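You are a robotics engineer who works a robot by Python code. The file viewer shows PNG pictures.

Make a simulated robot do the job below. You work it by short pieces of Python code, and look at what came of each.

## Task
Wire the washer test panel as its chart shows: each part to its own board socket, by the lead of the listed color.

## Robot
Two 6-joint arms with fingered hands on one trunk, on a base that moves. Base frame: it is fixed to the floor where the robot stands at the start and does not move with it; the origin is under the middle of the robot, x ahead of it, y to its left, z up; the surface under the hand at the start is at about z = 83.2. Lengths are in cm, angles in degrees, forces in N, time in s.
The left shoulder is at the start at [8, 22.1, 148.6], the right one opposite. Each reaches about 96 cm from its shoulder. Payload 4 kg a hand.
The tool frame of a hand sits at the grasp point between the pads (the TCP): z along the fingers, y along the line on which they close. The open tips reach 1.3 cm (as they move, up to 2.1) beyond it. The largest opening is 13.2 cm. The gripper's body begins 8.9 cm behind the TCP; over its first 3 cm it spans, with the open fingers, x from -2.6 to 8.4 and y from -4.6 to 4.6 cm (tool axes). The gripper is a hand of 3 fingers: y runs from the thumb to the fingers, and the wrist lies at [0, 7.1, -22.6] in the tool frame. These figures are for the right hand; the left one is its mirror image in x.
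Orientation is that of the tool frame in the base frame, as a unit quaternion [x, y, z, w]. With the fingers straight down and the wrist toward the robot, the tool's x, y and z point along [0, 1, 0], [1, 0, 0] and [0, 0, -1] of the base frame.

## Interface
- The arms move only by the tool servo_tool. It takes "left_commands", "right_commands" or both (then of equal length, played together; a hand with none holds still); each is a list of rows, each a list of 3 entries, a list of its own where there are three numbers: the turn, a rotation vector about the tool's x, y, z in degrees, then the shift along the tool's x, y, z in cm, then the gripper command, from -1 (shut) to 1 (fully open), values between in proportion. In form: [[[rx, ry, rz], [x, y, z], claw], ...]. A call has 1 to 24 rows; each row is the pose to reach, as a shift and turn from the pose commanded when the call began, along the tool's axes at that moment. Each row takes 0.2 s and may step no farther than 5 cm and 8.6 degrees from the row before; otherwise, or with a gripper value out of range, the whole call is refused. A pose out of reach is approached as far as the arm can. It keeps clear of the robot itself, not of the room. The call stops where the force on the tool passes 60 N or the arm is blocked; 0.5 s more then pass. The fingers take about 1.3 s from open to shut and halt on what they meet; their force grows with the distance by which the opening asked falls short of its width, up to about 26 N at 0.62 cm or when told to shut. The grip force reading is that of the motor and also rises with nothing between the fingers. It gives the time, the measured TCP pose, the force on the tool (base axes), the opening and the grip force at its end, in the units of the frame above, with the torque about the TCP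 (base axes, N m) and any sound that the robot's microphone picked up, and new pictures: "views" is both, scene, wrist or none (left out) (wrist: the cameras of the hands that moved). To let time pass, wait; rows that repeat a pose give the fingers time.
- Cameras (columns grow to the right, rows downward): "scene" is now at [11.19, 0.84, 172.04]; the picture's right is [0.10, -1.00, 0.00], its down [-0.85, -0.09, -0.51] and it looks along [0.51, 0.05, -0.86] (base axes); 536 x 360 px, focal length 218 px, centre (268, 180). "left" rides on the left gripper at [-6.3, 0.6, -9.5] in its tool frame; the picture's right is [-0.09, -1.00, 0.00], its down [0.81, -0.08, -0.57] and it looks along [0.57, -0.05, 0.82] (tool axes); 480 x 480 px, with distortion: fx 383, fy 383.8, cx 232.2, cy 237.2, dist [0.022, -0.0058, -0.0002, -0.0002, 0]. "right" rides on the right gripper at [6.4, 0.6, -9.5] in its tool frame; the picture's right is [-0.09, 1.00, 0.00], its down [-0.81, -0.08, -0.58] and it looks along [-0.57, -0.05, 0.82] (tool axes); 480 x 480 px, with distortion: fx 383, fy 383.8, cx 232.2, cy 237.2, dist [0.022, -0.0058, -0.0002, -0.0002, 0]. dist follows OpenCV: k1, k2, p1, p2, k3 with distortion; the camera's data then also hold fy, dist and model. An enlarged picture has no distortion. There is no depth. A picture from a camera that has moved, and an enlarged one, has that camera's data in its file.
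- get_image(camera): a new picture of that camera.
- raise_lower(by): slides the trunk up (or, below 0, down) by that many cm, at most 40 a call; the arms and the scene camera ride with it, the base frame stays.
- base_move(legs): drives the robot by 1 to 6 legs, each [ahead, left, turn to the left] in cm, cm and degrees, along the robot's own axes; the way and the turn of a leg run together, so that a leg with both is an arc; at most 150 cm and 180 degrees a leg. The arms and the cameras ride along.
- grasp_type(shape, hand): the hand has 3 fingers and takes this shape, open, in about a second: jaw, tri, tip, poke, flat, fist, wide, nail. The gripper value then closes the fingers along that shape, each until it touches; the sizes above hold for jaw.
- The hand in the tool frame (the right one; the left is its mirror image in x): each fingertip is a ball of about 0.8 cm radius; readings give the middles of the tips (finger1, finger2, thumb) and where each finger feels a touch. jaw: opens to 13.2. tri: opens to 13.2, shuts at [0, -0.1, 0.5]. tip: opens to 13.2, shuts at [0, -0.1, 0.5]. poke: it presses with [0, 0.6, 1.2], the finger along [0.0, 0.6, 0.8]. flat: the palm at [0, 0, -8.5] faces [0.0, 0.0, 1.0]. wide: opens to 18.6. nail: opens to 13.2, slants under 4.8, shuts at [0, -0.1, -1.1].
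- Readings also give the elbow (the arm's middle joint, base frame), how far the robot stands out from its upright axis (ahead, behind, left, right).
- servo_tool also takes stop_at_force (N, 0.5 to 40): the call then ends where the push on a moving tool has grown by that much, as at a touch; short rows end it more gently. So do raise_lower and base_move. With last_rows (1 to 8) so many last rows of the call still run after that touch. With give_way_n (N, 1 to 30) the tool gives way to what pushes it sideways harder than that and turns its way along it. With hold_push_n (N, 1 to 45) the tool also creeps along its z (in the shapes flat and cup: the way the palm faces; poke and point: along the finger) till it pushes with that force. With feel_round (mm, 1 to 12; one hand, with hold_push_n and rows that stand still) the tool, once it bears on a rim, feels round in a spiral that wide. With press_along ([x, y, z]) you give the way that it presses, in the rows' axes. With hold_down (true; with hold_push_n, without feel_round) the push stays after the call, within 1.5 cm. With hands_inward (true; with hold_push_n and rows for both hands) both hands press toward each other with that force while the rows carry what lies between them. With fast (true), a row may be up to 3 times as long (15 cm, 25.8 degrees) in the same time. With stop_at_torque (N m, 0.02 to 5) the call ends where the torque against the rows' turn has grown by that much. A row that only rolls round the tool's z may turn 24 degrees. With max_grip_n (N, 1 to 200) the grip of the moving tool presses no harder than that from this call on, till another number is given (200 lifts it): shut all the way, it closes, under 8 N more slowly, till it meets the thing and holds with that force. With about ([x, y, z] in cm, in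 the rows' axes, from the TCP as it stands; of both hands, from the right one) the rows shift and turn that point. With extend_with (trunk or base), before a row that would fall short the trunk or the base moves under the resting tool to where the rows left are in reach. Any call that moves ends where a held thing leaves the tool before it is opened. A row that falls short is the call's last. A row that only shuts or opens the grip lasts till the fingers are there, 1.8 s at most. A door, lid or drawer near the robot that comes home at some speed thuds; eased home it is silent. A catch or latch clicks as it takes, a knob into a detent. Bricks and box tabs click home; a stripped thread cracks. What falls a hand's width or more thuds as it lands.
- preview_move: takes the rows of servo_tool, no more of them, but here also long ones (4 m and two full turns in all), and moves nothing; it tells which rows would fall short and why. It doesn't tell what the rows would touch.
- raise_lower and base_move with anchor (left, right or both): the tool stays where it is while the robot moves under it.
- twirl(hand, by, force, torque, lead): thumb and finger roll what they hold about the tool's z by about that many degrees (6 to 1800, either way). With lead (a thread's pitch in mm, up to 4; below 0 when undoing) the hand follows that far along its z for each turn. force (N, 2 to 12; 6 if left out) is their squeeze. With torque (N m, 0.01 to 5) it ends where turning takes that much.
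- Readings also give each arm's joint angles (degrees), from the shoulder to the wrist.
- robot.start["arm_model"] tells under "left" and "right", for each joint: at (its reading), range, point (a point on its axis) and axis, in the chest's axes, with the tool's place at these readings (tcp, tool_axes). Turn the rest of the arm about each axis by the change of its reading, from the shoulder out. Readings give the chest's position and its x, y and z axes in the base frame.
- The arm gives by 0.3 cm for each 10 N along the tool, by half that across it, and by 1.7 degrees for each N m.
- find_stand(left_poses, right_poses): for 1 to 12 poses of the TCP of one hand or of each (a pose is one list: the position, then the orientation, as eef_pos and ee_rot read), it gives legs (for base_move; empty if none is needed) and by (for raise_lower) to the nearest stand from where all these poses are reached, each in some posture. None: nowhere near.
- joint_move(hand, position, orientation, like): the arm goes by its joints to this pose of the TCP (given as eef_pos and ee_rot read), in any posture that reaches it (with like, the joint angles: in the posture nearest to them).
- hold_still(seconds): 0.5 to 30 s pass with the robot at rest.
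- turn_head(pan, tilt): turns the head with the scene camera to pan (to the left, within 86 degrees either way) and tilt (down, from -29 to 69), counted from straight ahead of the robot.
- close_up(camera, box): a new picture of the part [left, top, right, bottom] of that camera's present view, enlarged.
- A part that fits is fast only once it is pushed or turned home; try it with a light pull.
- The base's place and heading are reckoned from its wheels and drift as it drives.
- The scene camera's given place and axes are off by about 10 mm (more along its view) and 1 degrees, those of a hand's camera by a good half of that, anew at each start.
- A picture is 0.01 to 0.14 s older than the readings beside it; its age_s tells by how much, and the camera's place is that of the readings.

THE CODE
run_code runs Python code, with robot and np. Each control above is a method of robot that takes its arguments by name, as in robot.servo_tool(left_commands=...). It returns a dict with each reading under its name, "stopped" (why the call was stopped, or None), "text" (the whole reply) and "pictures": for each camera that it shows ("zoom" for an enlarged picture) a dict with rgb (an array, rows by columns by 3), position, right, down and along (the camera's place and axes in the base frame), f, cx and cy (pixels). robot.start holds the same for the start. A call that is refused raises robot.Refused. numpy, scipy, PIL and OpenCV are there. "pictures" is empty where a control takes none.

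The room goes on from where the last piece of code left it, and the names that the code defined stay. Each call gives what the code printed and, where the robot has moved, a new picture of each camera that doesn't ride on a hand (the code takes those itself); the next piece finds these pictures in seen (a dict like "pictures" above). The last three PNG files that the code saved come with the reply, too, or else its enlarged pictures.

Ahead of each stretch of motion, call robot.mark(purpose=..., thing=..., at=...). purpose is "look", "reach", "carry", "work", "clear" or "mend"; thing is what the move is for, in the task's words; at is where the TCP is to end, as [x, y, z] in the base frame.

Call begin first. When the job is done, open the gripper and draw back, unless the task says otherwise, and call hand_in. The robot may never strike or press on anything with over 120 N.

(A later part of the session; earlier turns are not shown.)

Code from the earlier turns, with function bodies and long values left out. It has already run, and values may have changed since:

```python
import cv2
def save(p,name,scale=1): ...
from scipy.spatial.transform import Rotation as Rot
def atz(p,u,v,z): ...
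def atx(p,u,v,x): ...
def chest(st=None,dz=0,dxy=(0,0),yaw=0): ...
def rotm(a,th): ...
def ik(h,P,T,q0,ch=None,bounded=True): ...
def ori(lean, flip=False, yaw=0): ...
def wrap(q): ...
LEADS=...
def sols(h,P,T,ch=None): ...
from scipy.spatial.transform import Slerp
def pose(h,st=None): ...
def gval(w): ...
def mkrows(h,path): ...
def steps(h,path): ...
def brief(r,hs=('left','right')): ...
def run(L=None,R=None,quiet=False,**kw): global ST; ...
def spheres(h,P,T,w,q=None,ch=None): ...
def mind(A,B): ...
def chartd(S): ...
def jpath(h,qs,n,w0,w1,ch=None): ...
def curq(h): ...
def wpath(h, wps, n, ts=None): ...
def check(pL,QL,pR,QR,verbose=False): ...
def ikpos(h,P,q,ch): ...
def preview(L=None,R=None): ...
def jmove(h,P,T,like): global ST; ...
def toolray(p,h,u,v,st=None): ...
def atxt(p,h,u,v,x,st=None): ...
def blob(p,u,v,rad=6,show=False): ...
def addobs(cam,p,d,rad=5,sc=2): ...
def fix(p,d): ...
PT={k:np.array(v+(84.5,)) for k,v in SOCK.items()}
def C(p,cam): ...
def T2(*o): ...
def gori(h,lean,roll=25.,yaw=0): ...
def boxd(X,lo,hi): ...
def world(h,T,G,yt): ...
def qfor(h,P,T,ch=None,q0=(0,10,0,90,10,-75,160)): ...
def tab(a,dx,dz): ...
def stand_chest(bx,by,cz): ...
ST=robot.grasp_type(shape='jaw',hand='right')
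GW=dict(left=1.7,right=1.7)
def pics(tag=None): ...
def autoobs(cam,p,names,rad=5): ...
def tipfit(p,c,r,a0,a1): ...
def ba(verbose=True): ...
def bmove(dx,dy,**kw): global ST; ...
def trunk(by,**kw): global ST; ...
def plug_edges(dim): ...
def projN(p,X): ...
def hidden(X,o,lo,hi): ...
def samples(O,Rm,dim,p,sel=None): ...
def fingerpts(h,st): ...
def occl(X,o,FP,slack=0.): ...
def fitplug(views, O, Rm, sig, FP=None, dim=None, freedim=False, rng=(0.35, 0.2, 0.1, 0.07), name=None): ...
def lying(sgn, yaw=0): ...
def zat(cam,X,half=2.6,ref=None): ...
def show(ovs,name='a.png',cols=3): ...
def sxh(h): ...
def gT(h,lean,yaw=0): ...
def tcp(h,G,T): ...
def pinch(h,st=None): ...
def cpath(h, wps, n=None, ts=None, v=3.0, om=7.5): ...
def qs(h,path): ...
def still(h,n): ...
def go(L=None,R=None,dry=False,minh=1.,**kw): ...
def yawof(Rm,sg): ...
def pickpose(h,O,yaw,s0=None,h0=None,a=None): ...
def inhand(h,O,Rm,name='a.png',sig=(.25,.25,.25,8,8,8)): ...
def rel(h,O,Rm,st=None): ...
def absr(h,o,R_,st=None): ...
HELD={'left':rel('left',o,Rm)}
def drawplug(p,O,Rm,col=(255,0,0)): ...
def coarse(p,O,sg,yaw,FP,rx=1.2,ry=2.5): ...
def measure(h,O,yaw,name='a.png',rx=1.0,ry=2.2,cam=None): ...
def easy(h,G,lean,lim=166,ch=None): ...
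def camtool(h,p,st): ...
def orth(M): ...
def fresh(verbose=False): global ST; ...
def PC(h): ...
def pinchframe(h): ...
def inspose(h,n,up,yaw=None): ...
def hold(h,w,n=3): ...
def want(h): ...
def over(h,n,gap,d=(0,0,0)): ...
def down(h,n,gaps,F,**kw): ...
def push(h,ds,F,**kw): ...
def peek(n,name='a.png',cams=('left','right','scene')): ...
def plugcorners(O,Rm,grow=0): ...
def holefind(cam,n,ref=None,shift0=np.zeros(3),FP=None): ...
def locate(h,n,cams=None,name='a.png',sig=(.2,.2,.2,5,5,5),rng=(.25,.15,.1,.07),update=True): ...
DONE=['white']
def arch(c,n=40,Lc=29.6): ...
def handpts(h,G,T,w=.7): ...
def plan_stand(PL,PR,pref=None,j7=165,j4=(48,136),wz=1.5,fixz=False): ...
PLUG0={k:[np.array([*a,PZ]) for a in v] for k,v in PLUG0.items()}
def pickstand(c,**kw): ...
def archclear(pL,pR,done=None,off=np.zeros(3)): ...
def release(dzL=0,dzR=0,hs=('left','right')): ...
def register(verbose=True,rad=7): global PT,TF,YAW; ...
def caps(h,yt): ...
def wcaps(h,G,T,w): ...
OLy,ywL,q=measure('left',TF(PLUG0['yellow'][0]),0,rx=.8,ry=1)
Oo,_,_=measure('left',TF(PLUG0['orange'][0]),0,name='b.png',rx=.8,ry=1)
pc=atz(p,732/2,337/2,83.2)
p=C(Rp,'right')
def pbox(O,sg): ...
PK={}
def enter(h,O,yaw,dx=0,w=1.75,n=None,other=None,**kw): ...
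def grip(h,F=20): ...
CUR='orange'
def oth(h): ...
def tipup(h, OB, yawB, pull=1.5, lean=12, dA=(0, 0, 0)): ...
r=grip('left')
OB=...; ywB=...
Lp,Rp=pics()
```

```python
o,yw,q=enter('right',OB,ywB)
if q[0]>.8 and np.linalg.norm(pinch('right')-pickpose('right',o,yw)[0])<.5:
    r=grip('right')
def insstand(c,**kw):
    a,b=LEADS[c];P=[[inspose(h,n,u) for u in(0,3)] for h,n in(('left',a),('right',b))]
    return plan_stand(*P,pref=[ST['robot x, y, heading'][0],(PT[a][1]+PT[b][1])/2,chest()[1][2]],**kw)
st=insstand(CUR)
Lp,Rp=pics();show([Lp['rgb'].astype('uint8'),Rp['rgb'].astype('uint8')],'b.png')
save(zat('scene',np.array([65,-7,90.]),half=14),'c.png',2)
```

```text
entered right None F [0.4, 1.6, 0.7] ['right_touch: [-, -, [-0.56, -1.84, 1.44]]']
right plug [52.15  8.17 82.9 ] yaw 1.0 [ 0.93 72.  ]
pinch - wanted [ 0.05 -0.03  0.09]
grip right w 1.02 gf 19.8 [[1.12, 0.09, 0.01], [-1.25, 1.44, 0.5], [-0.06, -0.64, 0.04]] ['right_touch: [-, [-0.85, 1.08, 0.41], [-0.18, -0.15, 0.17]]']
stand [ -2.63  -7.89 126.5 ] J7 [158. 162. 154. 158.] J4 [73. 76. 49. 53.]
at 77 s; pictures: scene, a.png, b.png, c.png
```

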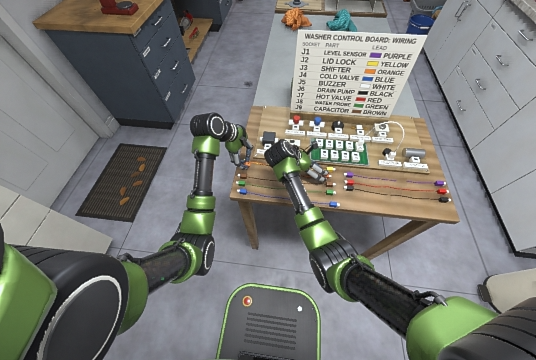

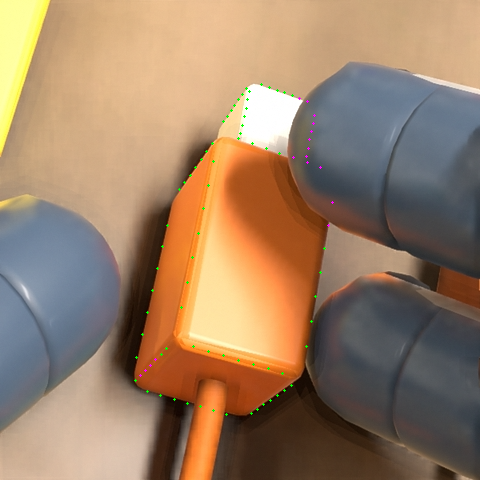

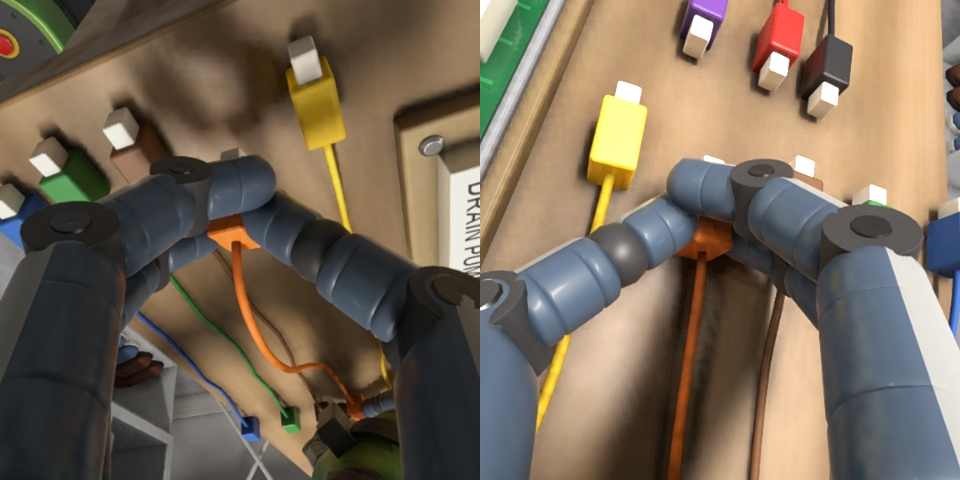

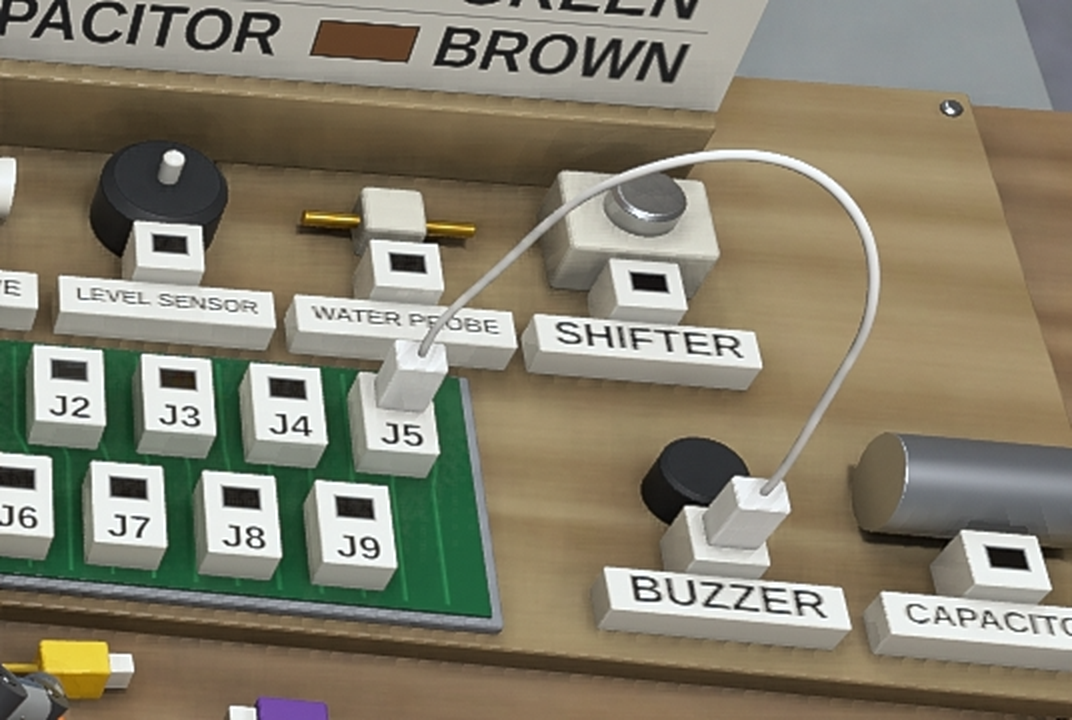

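```python
H0_=.4
def lift(span=23,z=94,x=None,lean=27,n=12):
    gl,gr=pinch('left'),pinch('right');yc=(gl[1]+gr[1])/2;x=x or (gl[0]+gr[0])/2;A={}
    for h,g,sg in(('left',gl,1),('right',gr,-1)):
        e=np.array([x,yc+sg*span/2,z]);Te,_=easy(h,e,sg*lean);T0_=pose(h)[1]
        a=g+[0,-sg*.5,2.2];Ta=Slerp([0,1],Rot.from_matrix([T0_,Te]))(.12).as_matrix()
        A[h[0].upper()]=cpath(h,[(a,Ta,GW[h]),(e,Te,GW[h])],n=n,ts=[.17,1])
    r=go(**A,quiet=True);fresh();report(r)
def report(r): print(r['stopped'],{h:(r[h+'_gripper_width'],r[h+'_gripper_force'],r[h+'_contact_force']) for h in('left','right')},[l for l in r['text'].split('\n') if 'heard' in l or 'reach' in l or 'left the' in l])
def moveto(st,**kw):
    b=ST['robot x, y, heading'];th=np.radians(b[2]);d=rotm([0,0,1],-th)@np.array([st[0]-b[0],st[1]-b[1],0])
    global_turn=-b[2] if abs(b[2])>.9 else 0.
    r=robot.base_move(legs=[[float(d[0]),float(d[1]),float(global_turn)]],**kw);globals()['ST']=r;print('base',r['robot x, y, heading'],r['stopped']);fresh();return r
st=insstand(CUR,fixz=True)
robot.mark(purpose='carry',thing='orange lead',at=tcp('left',*inspose('left','J3',0)).tolist())
lift(span=23,z=94.5,x=48,n=14)
b=ST['robot x, y, heading'];off=np.array([st[0]-b[0],st[1]-b[1],0])
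for s in(.25,.5,.75,1): archclear(still('left',1),still('right',1),off=off*s)
Lp,Rp=pics();show([Lp['rgb'].astype('uint8'),Rp['rgb'].astype('uint8')],'b.png')
```

```text
stand [ -1.22  -4.78 130.43] J7 [157. 160. 149. 153.] J4 [73. 76. 48. 53.]
n=14 hands 6.9 chart 24.0 span 24.1-29.5 | left step [1.  1.7] J4 104..110 J6>-96 J7<166 | right step [1.  7.8] J4 82..110 J6>-98 J7<166 
None {'left': (0.69, 19.8, [-0.6, -0.3, -0.1]), 'right': (0.91, 20.1, [0.4, -0.6, -0.6])} []
arches [('left', (9, None, None)), ('right', (9, None, None))]
arches [('left', (9, None, None)), ('right', (np.float64(5.8), 'white', 0))]
arches [('left', (9, None, None)), ('right', (np.float64(6.9), 'white', 0))]
arches [('left', (9, None, None)), ('right', (np.float64(6.2), 'white', 0))]
at 80 s; pictures: scene, b.png
```

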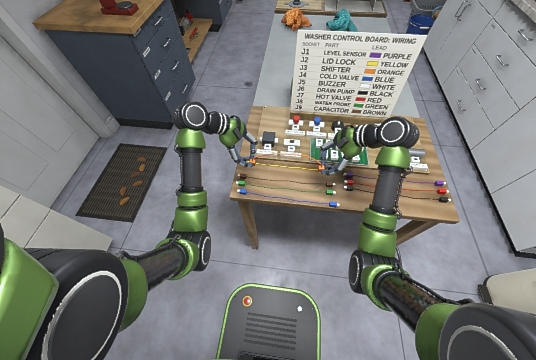

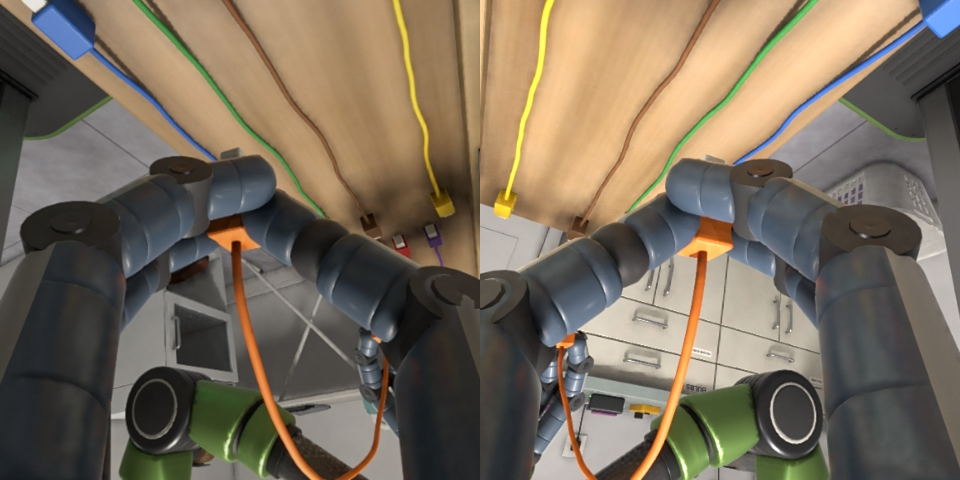

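```python
def bez(a,ta,b,tb,Lc=29.6,n=40):
    t=np.linspace(0,1,n)[:,None];cur=lambda H:(1-t)**3*a+3*(1-t)**2*t*(a+ta*H)+3*(1-t)*t**2*(b+tb*H)+t**3*b;lo,hi=0,30
    for _ in range(16):
        H=(lo+hi)/2
        if np.linalg.norm(np.diff(cur(H),axis=0),axis=1).sum()>Lc: hi=H
        else: lo=H
    return cur(H)
def leadclear(pL,pR):
    out=[]
    for (Pa,Ta,_),(Pb,Tb,_) in zip(pL,pR):
        oa,Ra=HELD['left'];ob,Rb=HELD['right'];X=bez(Pa+Ta@(oa+2.4*Ra[:,0]),Ta@Ra[:,0],Pb+Tb@(ob+2.4*Rb[:,0]),Tb@Rb[:,0])
        X=np.vstack([X,Pa+Ta@(oa-.9*Ra[:,0]),Pb+Tb@(ob-.9*Rb[:,0])]);m=[]
        for c in DONE:
            A=arch(c);d=np.linalg.norm(A[:,None]-X[None],axis=2);i,j=np.unravel_index(d.argmin(),d.shape);m.append((d.min(),X[j,2]-A[i,2],c))
        d,dz,c=min(m);out.append(f'{d:.0f}{c[:2]}'+('' if dz>0 or d>4 else '(under)'))
    print('lead',' '.join(out))
def carry(wL,wR,ups=(3,4.5),n=16,ts=None,dry=False):
    a,b=LEADS[CUR];P={}
    for h,W,nn,up,sg in(('left',wL,a,ups[0],1),('right',wR,b,ups[1],-1)):
        G,T=inspose(h,nn,up);P[h]=cpath(h,[(np.array(g,float),easy(h,np.array(g,float),sg*32)[0],GW[h]) for g in W]+[(G+[.35,0,0],T,GW[h])],n=n,ts=ts)
    archclear(P['left'],P['right']);leadclear(P['left'],P['right'])
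    r=go(P['left'],P['right'],dry=dry,quiet=True)
    if not dry: fresh();report(r)
moveto(st);register(rad=10)
print(pinch('left'),pinch('right'))
z=zat('scene',np.array([65,-7,92.]),half=16);im=z['rgb'].astype('uint8').copy()
for u in projN(z,arch('white')): cv2.circle(im,(int(u[0]),int(u[1])),1,(255,0,0),-1)
save(dict(rgb=im),'a.png',2)
carry([(60,5.5,97),(66.5,5,96)],[(62,-19,97.5),(71,-15.5,97)],ts=[.4,.7,1],dry=True)
```

```text
base [-1.67, -2.39, -1.0] stopped in leg 1: the held thing left the tool; the commanded pose is now the measured one
register [-0.1  -0.41 -0.5 ] ['J2', 'J3', 'J4', 'J7', 'J8', 'J9', 'cold', 'level', 'lid', 'shifter', 'water'] res 0.008 0.23
[52.22  8.65 94.6 ] [ 52.01 -14.31  94.2 ]
arches [('left', (np.float64(7.5), 'white', 14)), ('right', (np.float64(4.4), 'white', 7))]
lead 9wh 8wh 7wh 6wh 5wh 5wh 4wh 4wh 5wh 6wh 7wh 7wh 7wh 7wh 6wh 6wh
n=16 hands 17.4 chart 4.6 span 21.1-25.8 | left step [1.7 2.2] J4 76..108 J6>-95 J7<167 | right step [2.4 1.8] J4 52..107 J6>-94 J7<166
at 83 s; pictures: scene, a.png
```

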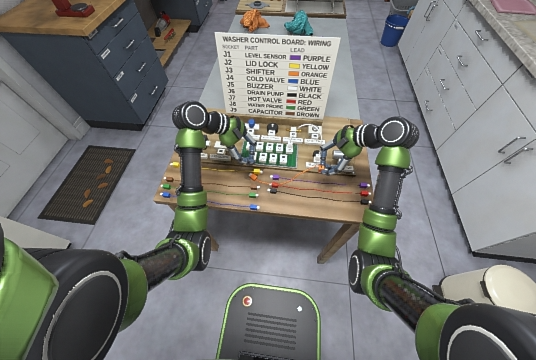

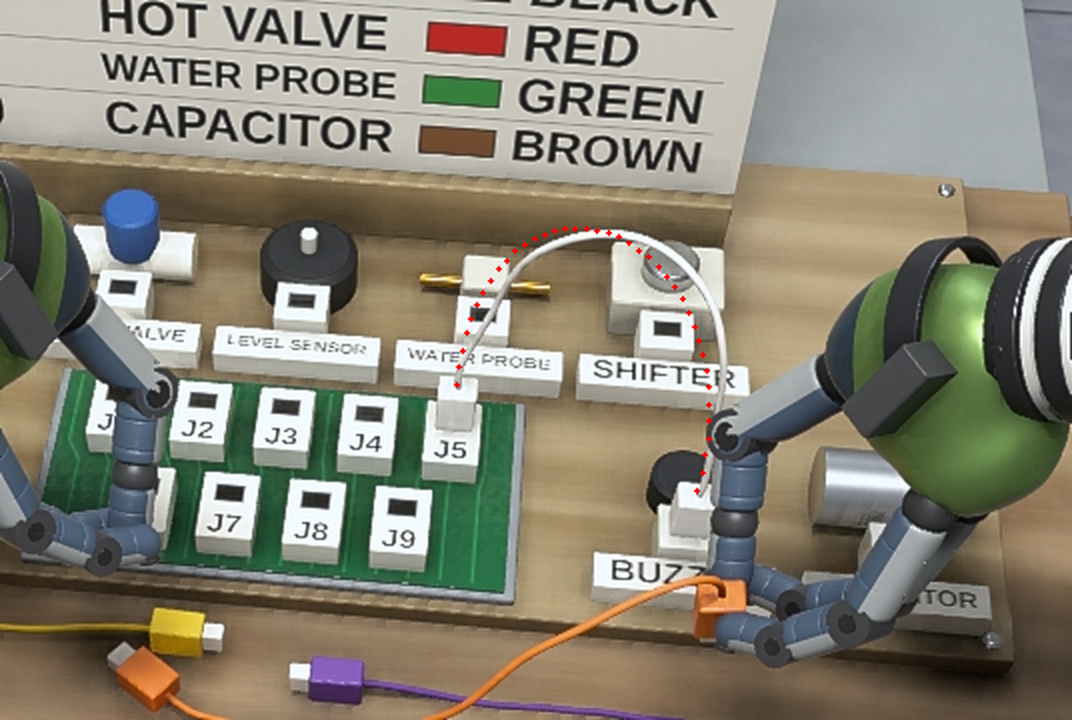

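```python
print(ST['text'])
Lp,Rp=pics();save(Lp,'a.png',2);save(Rp,'b.png',2)
save(zat('scene',np.array([50,0,85.]),half=13),'c.png',2)
```

```text
t: 83.2
left_eef_pos: [52.61, 9.2, 94.73]
left_ee_rot: [-0.418, 0.877, -0.168, -0.169]
left_contact_force: [0.2, -0.4, -0.1]
left_ft_torque: [0.0, -0.01, -0.04]
left_gripper_width: 0.0
left_gripper_force: 19.5
left_shape: jaw
left_fingertips: [[-1.17, 0.23, 0.36], [1.13, 0.17, 0.28], [-0.1, -0.16, 0.01]]
left_joint angles: [5.8, 16.8, 0.0, 111.4, 48.4, -95.7, 165.9]
left_elbow: [20.95, 20.87, 95.62]
right_eef_pos: [52.4, -14.84, 94.34]
right_ee_rot: [0.871, -0.43, -0.166, -0.17]
right_contact_force: [0.4, -0.9, 0.4]
right_ft_torque: [-0.02, 0.02, 0.04]
right_gripper_width: 0.91
right_gripper_force: 19.6
right_shape: jaw
right_fingertips: [[1.12, 0.09, 0.01], [-1.25, 1.44, 0.5], [-0.09, -0.73, 0.11]]
right_touch: [-, [-0.9, 1.11, 0.43], [-0.19, -0.19, 0.22]]
right_joint angles: [4.5, 16.8, 0.0, 110.8, 48.0, -94.9, 165.9]
right_elbow: [20.22, -25.78, 95.9]
trunk travel left (down, up): [-55.7, 28.3]
robot x, y, heading: [-1.67, -2.39, -1.0]
stands out: [61.6, 29.0, 32.0, 31.1]
chest position: [-1.35, -2.36, 130.33]
chest axes: [[0.9998, -0.0194, -0.0028], [0.0194, 0.9998, 0.0004], [0.0028, -0.0005, 1.0]]
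head pan, tilt: [5.7, 59.0]
heard: thud
stopped in leg 1: the held thing left the tool; the commanded pose is now the measured one
at 83 s; pictures: a.png, b.png, c.png
```

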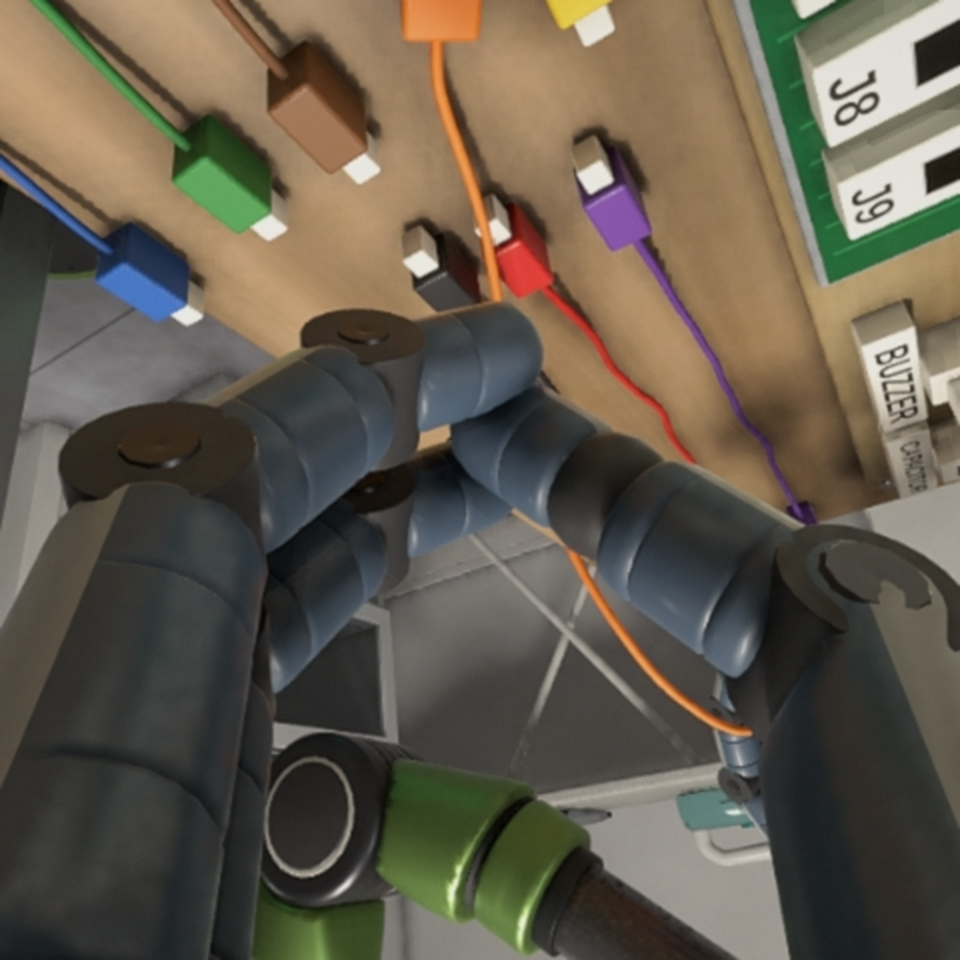

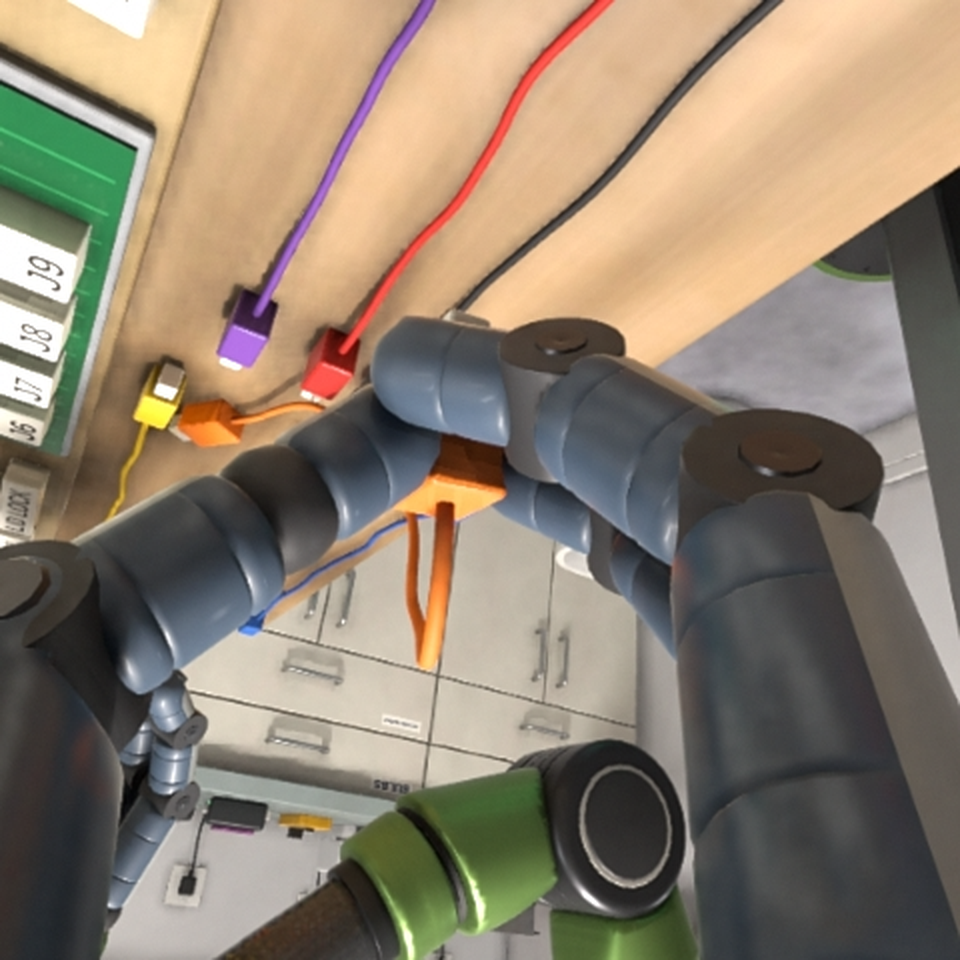

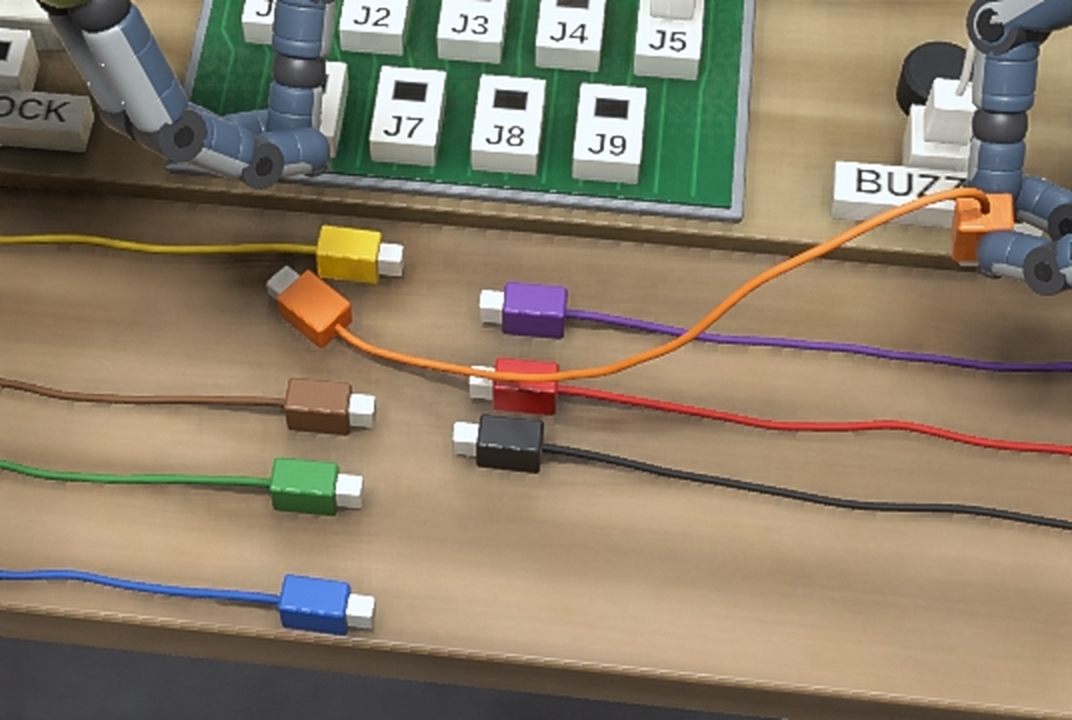

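```python
HELD.pop('left',None)
for cz in(142,148,152):
    ch=stand_chest(ST['robot x, y, heading'][0],ST['robot x, y, heading'][1],cz)
    print(cz,[np.round(qfor(h,tcp(h,G,gT(h,l)),gT(h,l),ch)[0][[3,5,6]]) for h,G,l in[('right',(52,-14.3,94.2),-27),('right',(52,0,109),-27),('right',(52,-3,109),-27),('left',(52,16,92),35),('left',(52,6,89),35)]])
o,R_,q=inhand('right',*absr('right',*HELD['right']),sig=(.25,.25,.25,10,10,10))
O,Rm=absr('right',*HELD['right']);V=[zat(c,O+Rm[:,0]*.7) for c in('right','scene')]
o,R_,dm,q,ov=fitplug(V,O,Rm,[.3,.3,.3,10,10,10],fingerpts('right',ST));show(ov)
P,T=pose('right');print(q,'turn',np.degrees(Rot.from_matrix(R_@Rm.T).as_rotvec()))
for t in ST['right_fingertips']: print(R_.T@(P+T@np.array(t)-o),Rm.T@(P+T@np.array(t)-O))
```

```text
142 [array([102., -77., 159.]), array([114., -85., 186.]), array([115., -87., 184.]), array([ 94., -80., 148.]), array([ 93., -67., 152.])]
148 [array([ 93., -70., 152.]), array([109., -77., 182.]), array([110., -79., 179.]), array([ 84., -75., 140.]), array([ 82., -61., 143.])]
152 [array([ 87., -65., 147.]), array([105., -72., 178.]), array([106., -74., 175.]), array([ 76., -71., 133.]), array([ 74., -58., 136.])]
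(0.7083333333333334, 72) turn [ 2.97 -6.29 -7.07]
[0.97 1.51 1.19] [1.24 1.79 0.82]
[ 1.76  0.41 -1.23] [ 1.84  0.39 -1.49]
[1.66 0.21 1.25] [1.98 0.53 0.99]
at 83 s; pictures: a.png
```

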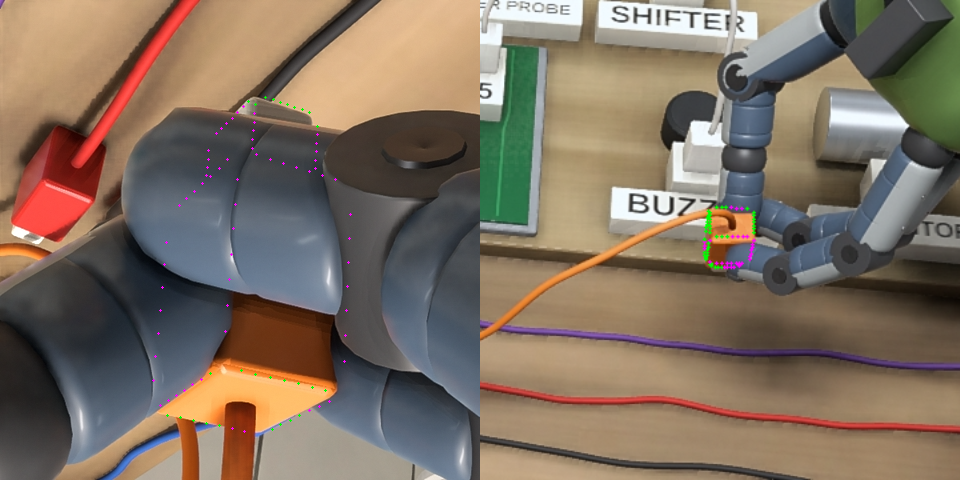

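```python
HELD['right']=rel('right',o,R_)
robot.mark(purpose='mend',thing='dropped orange plug',at=[51,5,90])
r=go(R=hold('right',.2,1),max_grip_n=11,quiet=True);report(r)
r=trunk(17.5,anchor='both');fresh();report(r)
if not r['stopped']:
    e=np.array([51,-2.5,109.]);Te,yw=easy('right',e,-27,lim=167);m=np.array([51.5,-5,102.]);print(yw)
    n=14
    pR=cpath('right',[(m,easy('right',m,-27,lim=167)[0],.2),(e,Te,.2)],n=n,ts=[.5,1])
    pL=cpath('left',[(np.array([52,14,93.]),gT('left',32,yw/2),3),(np.array([51,14,91.]),gT('left',35,yw),3)],n=n,ts=[.4,1])
    r=go(pL,pR,quiet=True);fresh();report(r)
    Lp,Rp=pics();save(Lp,'a.png',2);save(Rp,'b.png',2);save(zat('scene',np.array([51,3,95.]),half=16),'c.png',2)
```

```text
None {'left': (0.0, 20.3, [-0.8, 0.0, 0.2]), 'right': (0.76, 12.4, [-0.3, -0.3, -0.6])} []
chest [-1.2, -2.22, 147.92] None
None {'left': (0.0, 19.7, [-0.5, -0.1, 0.2]), 'right': (0.75, 11.1, [0.5, -0.1, -0.2])} []
16
n=14 hands 18.8 chart 25.5 span 22.3-25.3 | left step [1.4 4.4] J4 91..94 J6>-75 J7<152 | right step [2.1 2.3] J4 92..105 J6>-87 J7<168 
None {'left': (2.84, 0.0, [-0.2, -0.9, -0.1]), 'right': (0.72, 10.5, [1.1, 0.1, -0.8])} []
at 92 s; pictures: scene, a.png, b.png, c.png
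```

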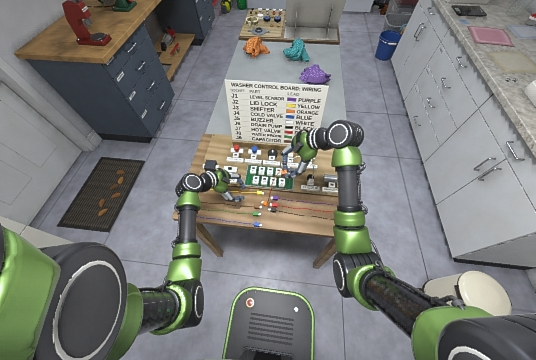

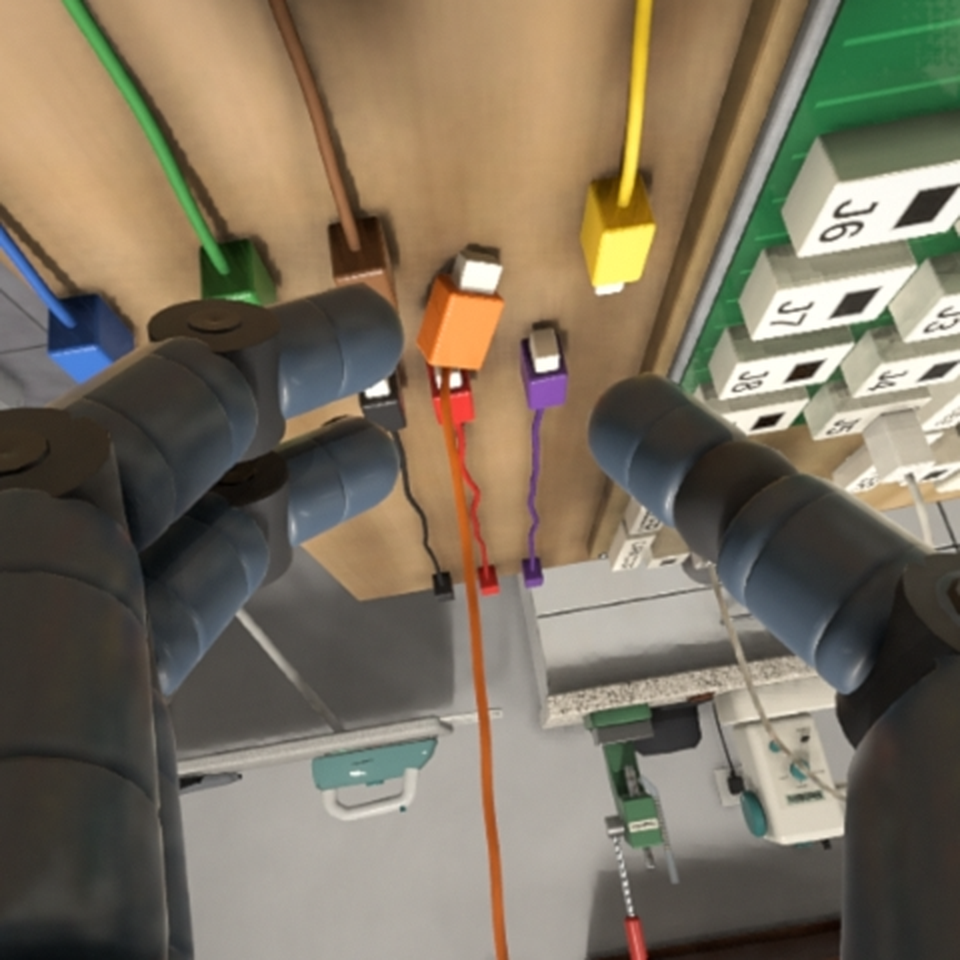

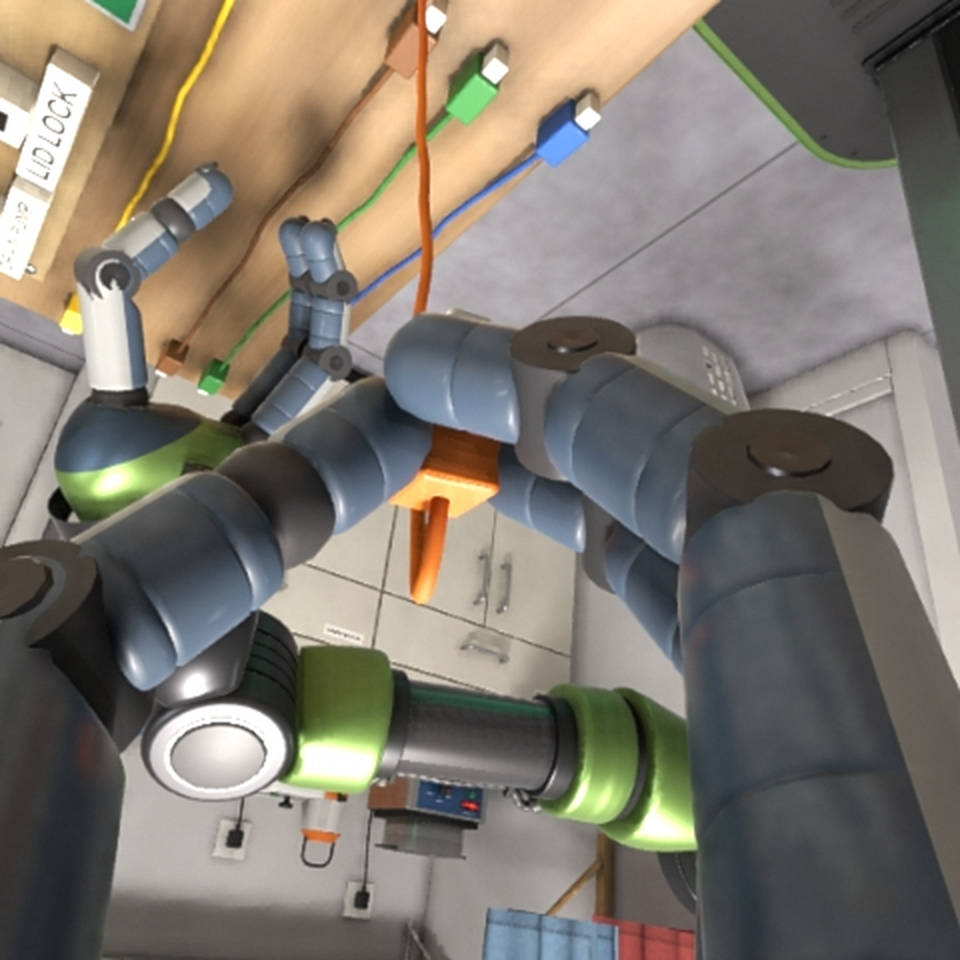

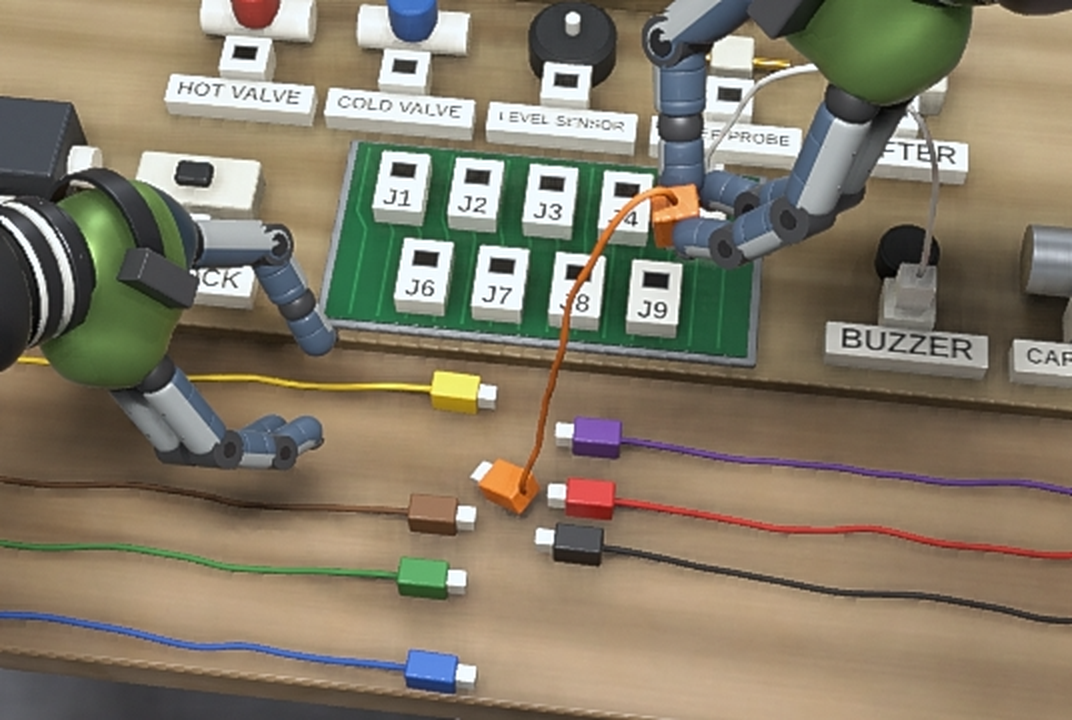

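```python
robot.mark(purpose='mend',thing='dropped orange plug',at=[51,4,91])
r=trunk(7);fresh();report(r)
Lp,Rp=pics();save(Lp,'a.png',2);zs=zat('scene',np.array([50.5,3,91.]),half=6);save(zs,'c.png',2)
import time;time.sleep(1.0)
Lq,_=pics();save(Lq,'b.png',2)
```

```text
chest [-1.29, -2.19, 154.75] None
None {'left': (2.84, 0.1, [0.2, -0.5, -0.1]), 'right': (0.76, 11.0, [0.1, -0.4, -0.6])} []
at 96 s; pictures: scene, a.png, c.png, b.png
```

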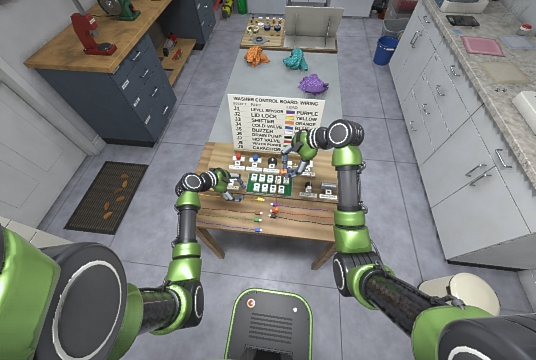

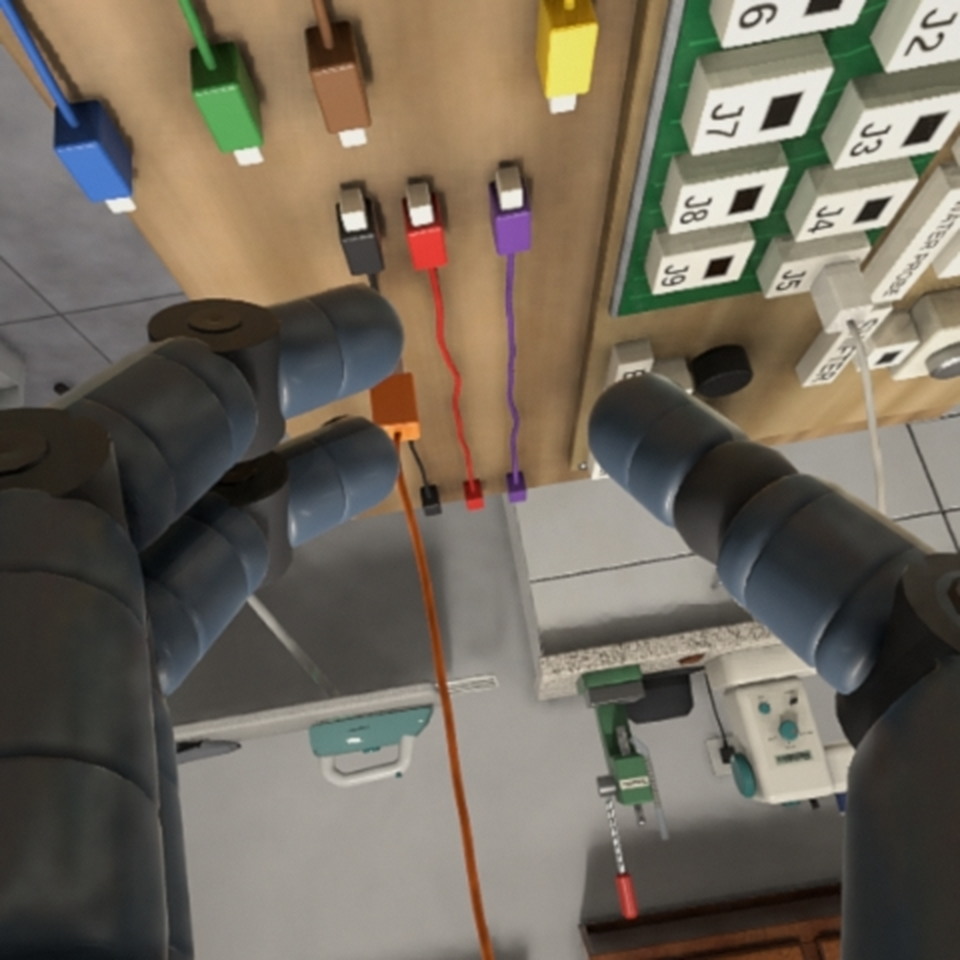

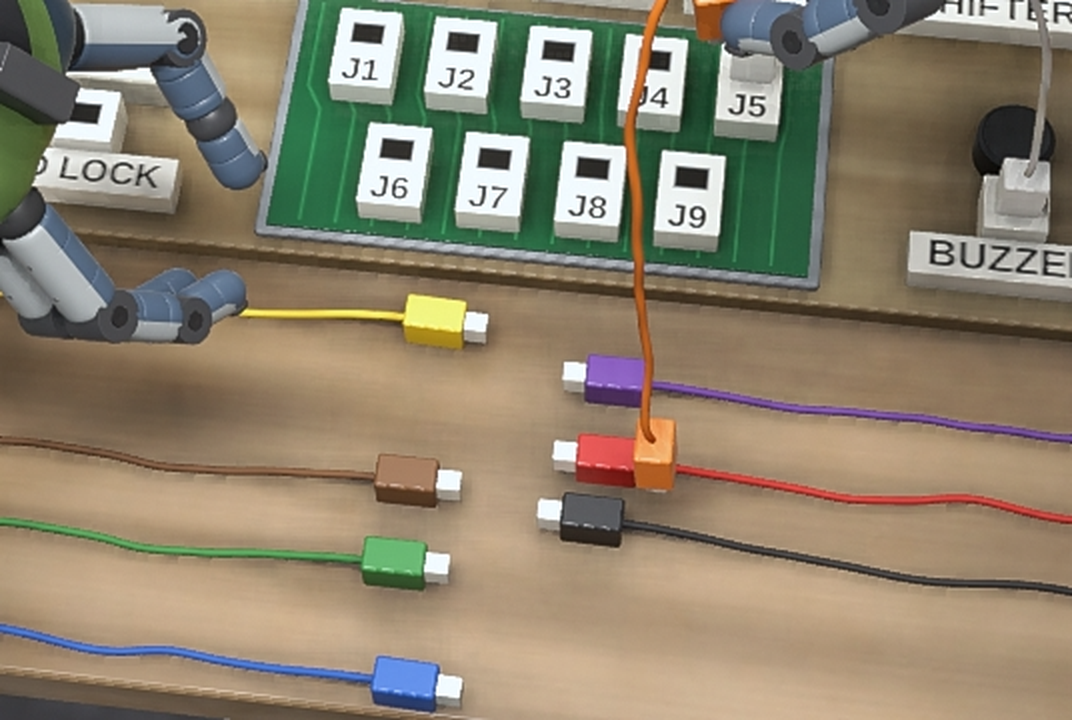

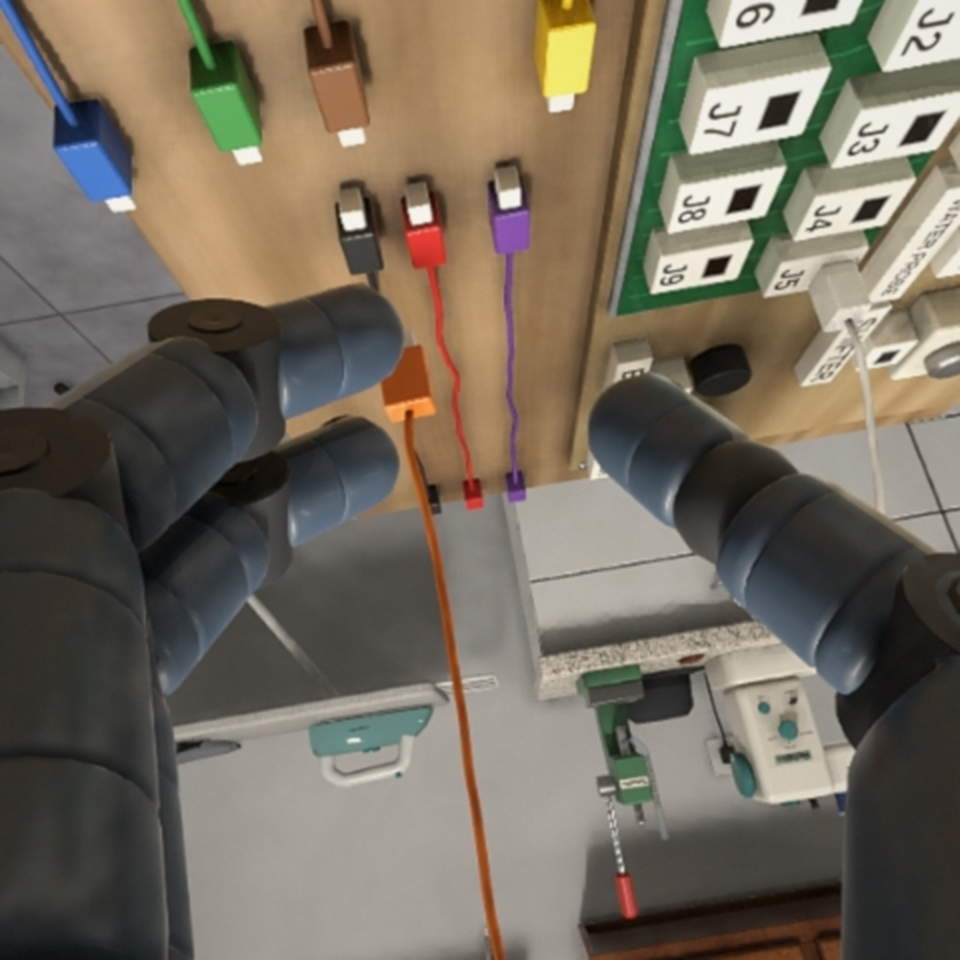

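```python
r=robot.hold_still(seconds=3);ST=r;fresh();report(r)
X=np.array([48.5,1.5,90.5]);ims=[]
for k in range(2):
    zl=zat('left',X,half=3.5);zs=zat('scene',X,half=3);ims+=[zl['rgb'].astype('uint8'),zs['rgb'].astype('uint8')];time.sleep(.3)
save(zl,'b.png',2);save(zs,'c.png',2);show(ims,'a.png',cols=4)
```

```text
None {'left': (2.84, 0.1, [0.7, -0.3, -0.1]), 'right': (0.65, 10.9, [-1.1, -0.4, -0.2])} []
at 99 s; pictures: scene, b.png, c.png, a.png
```

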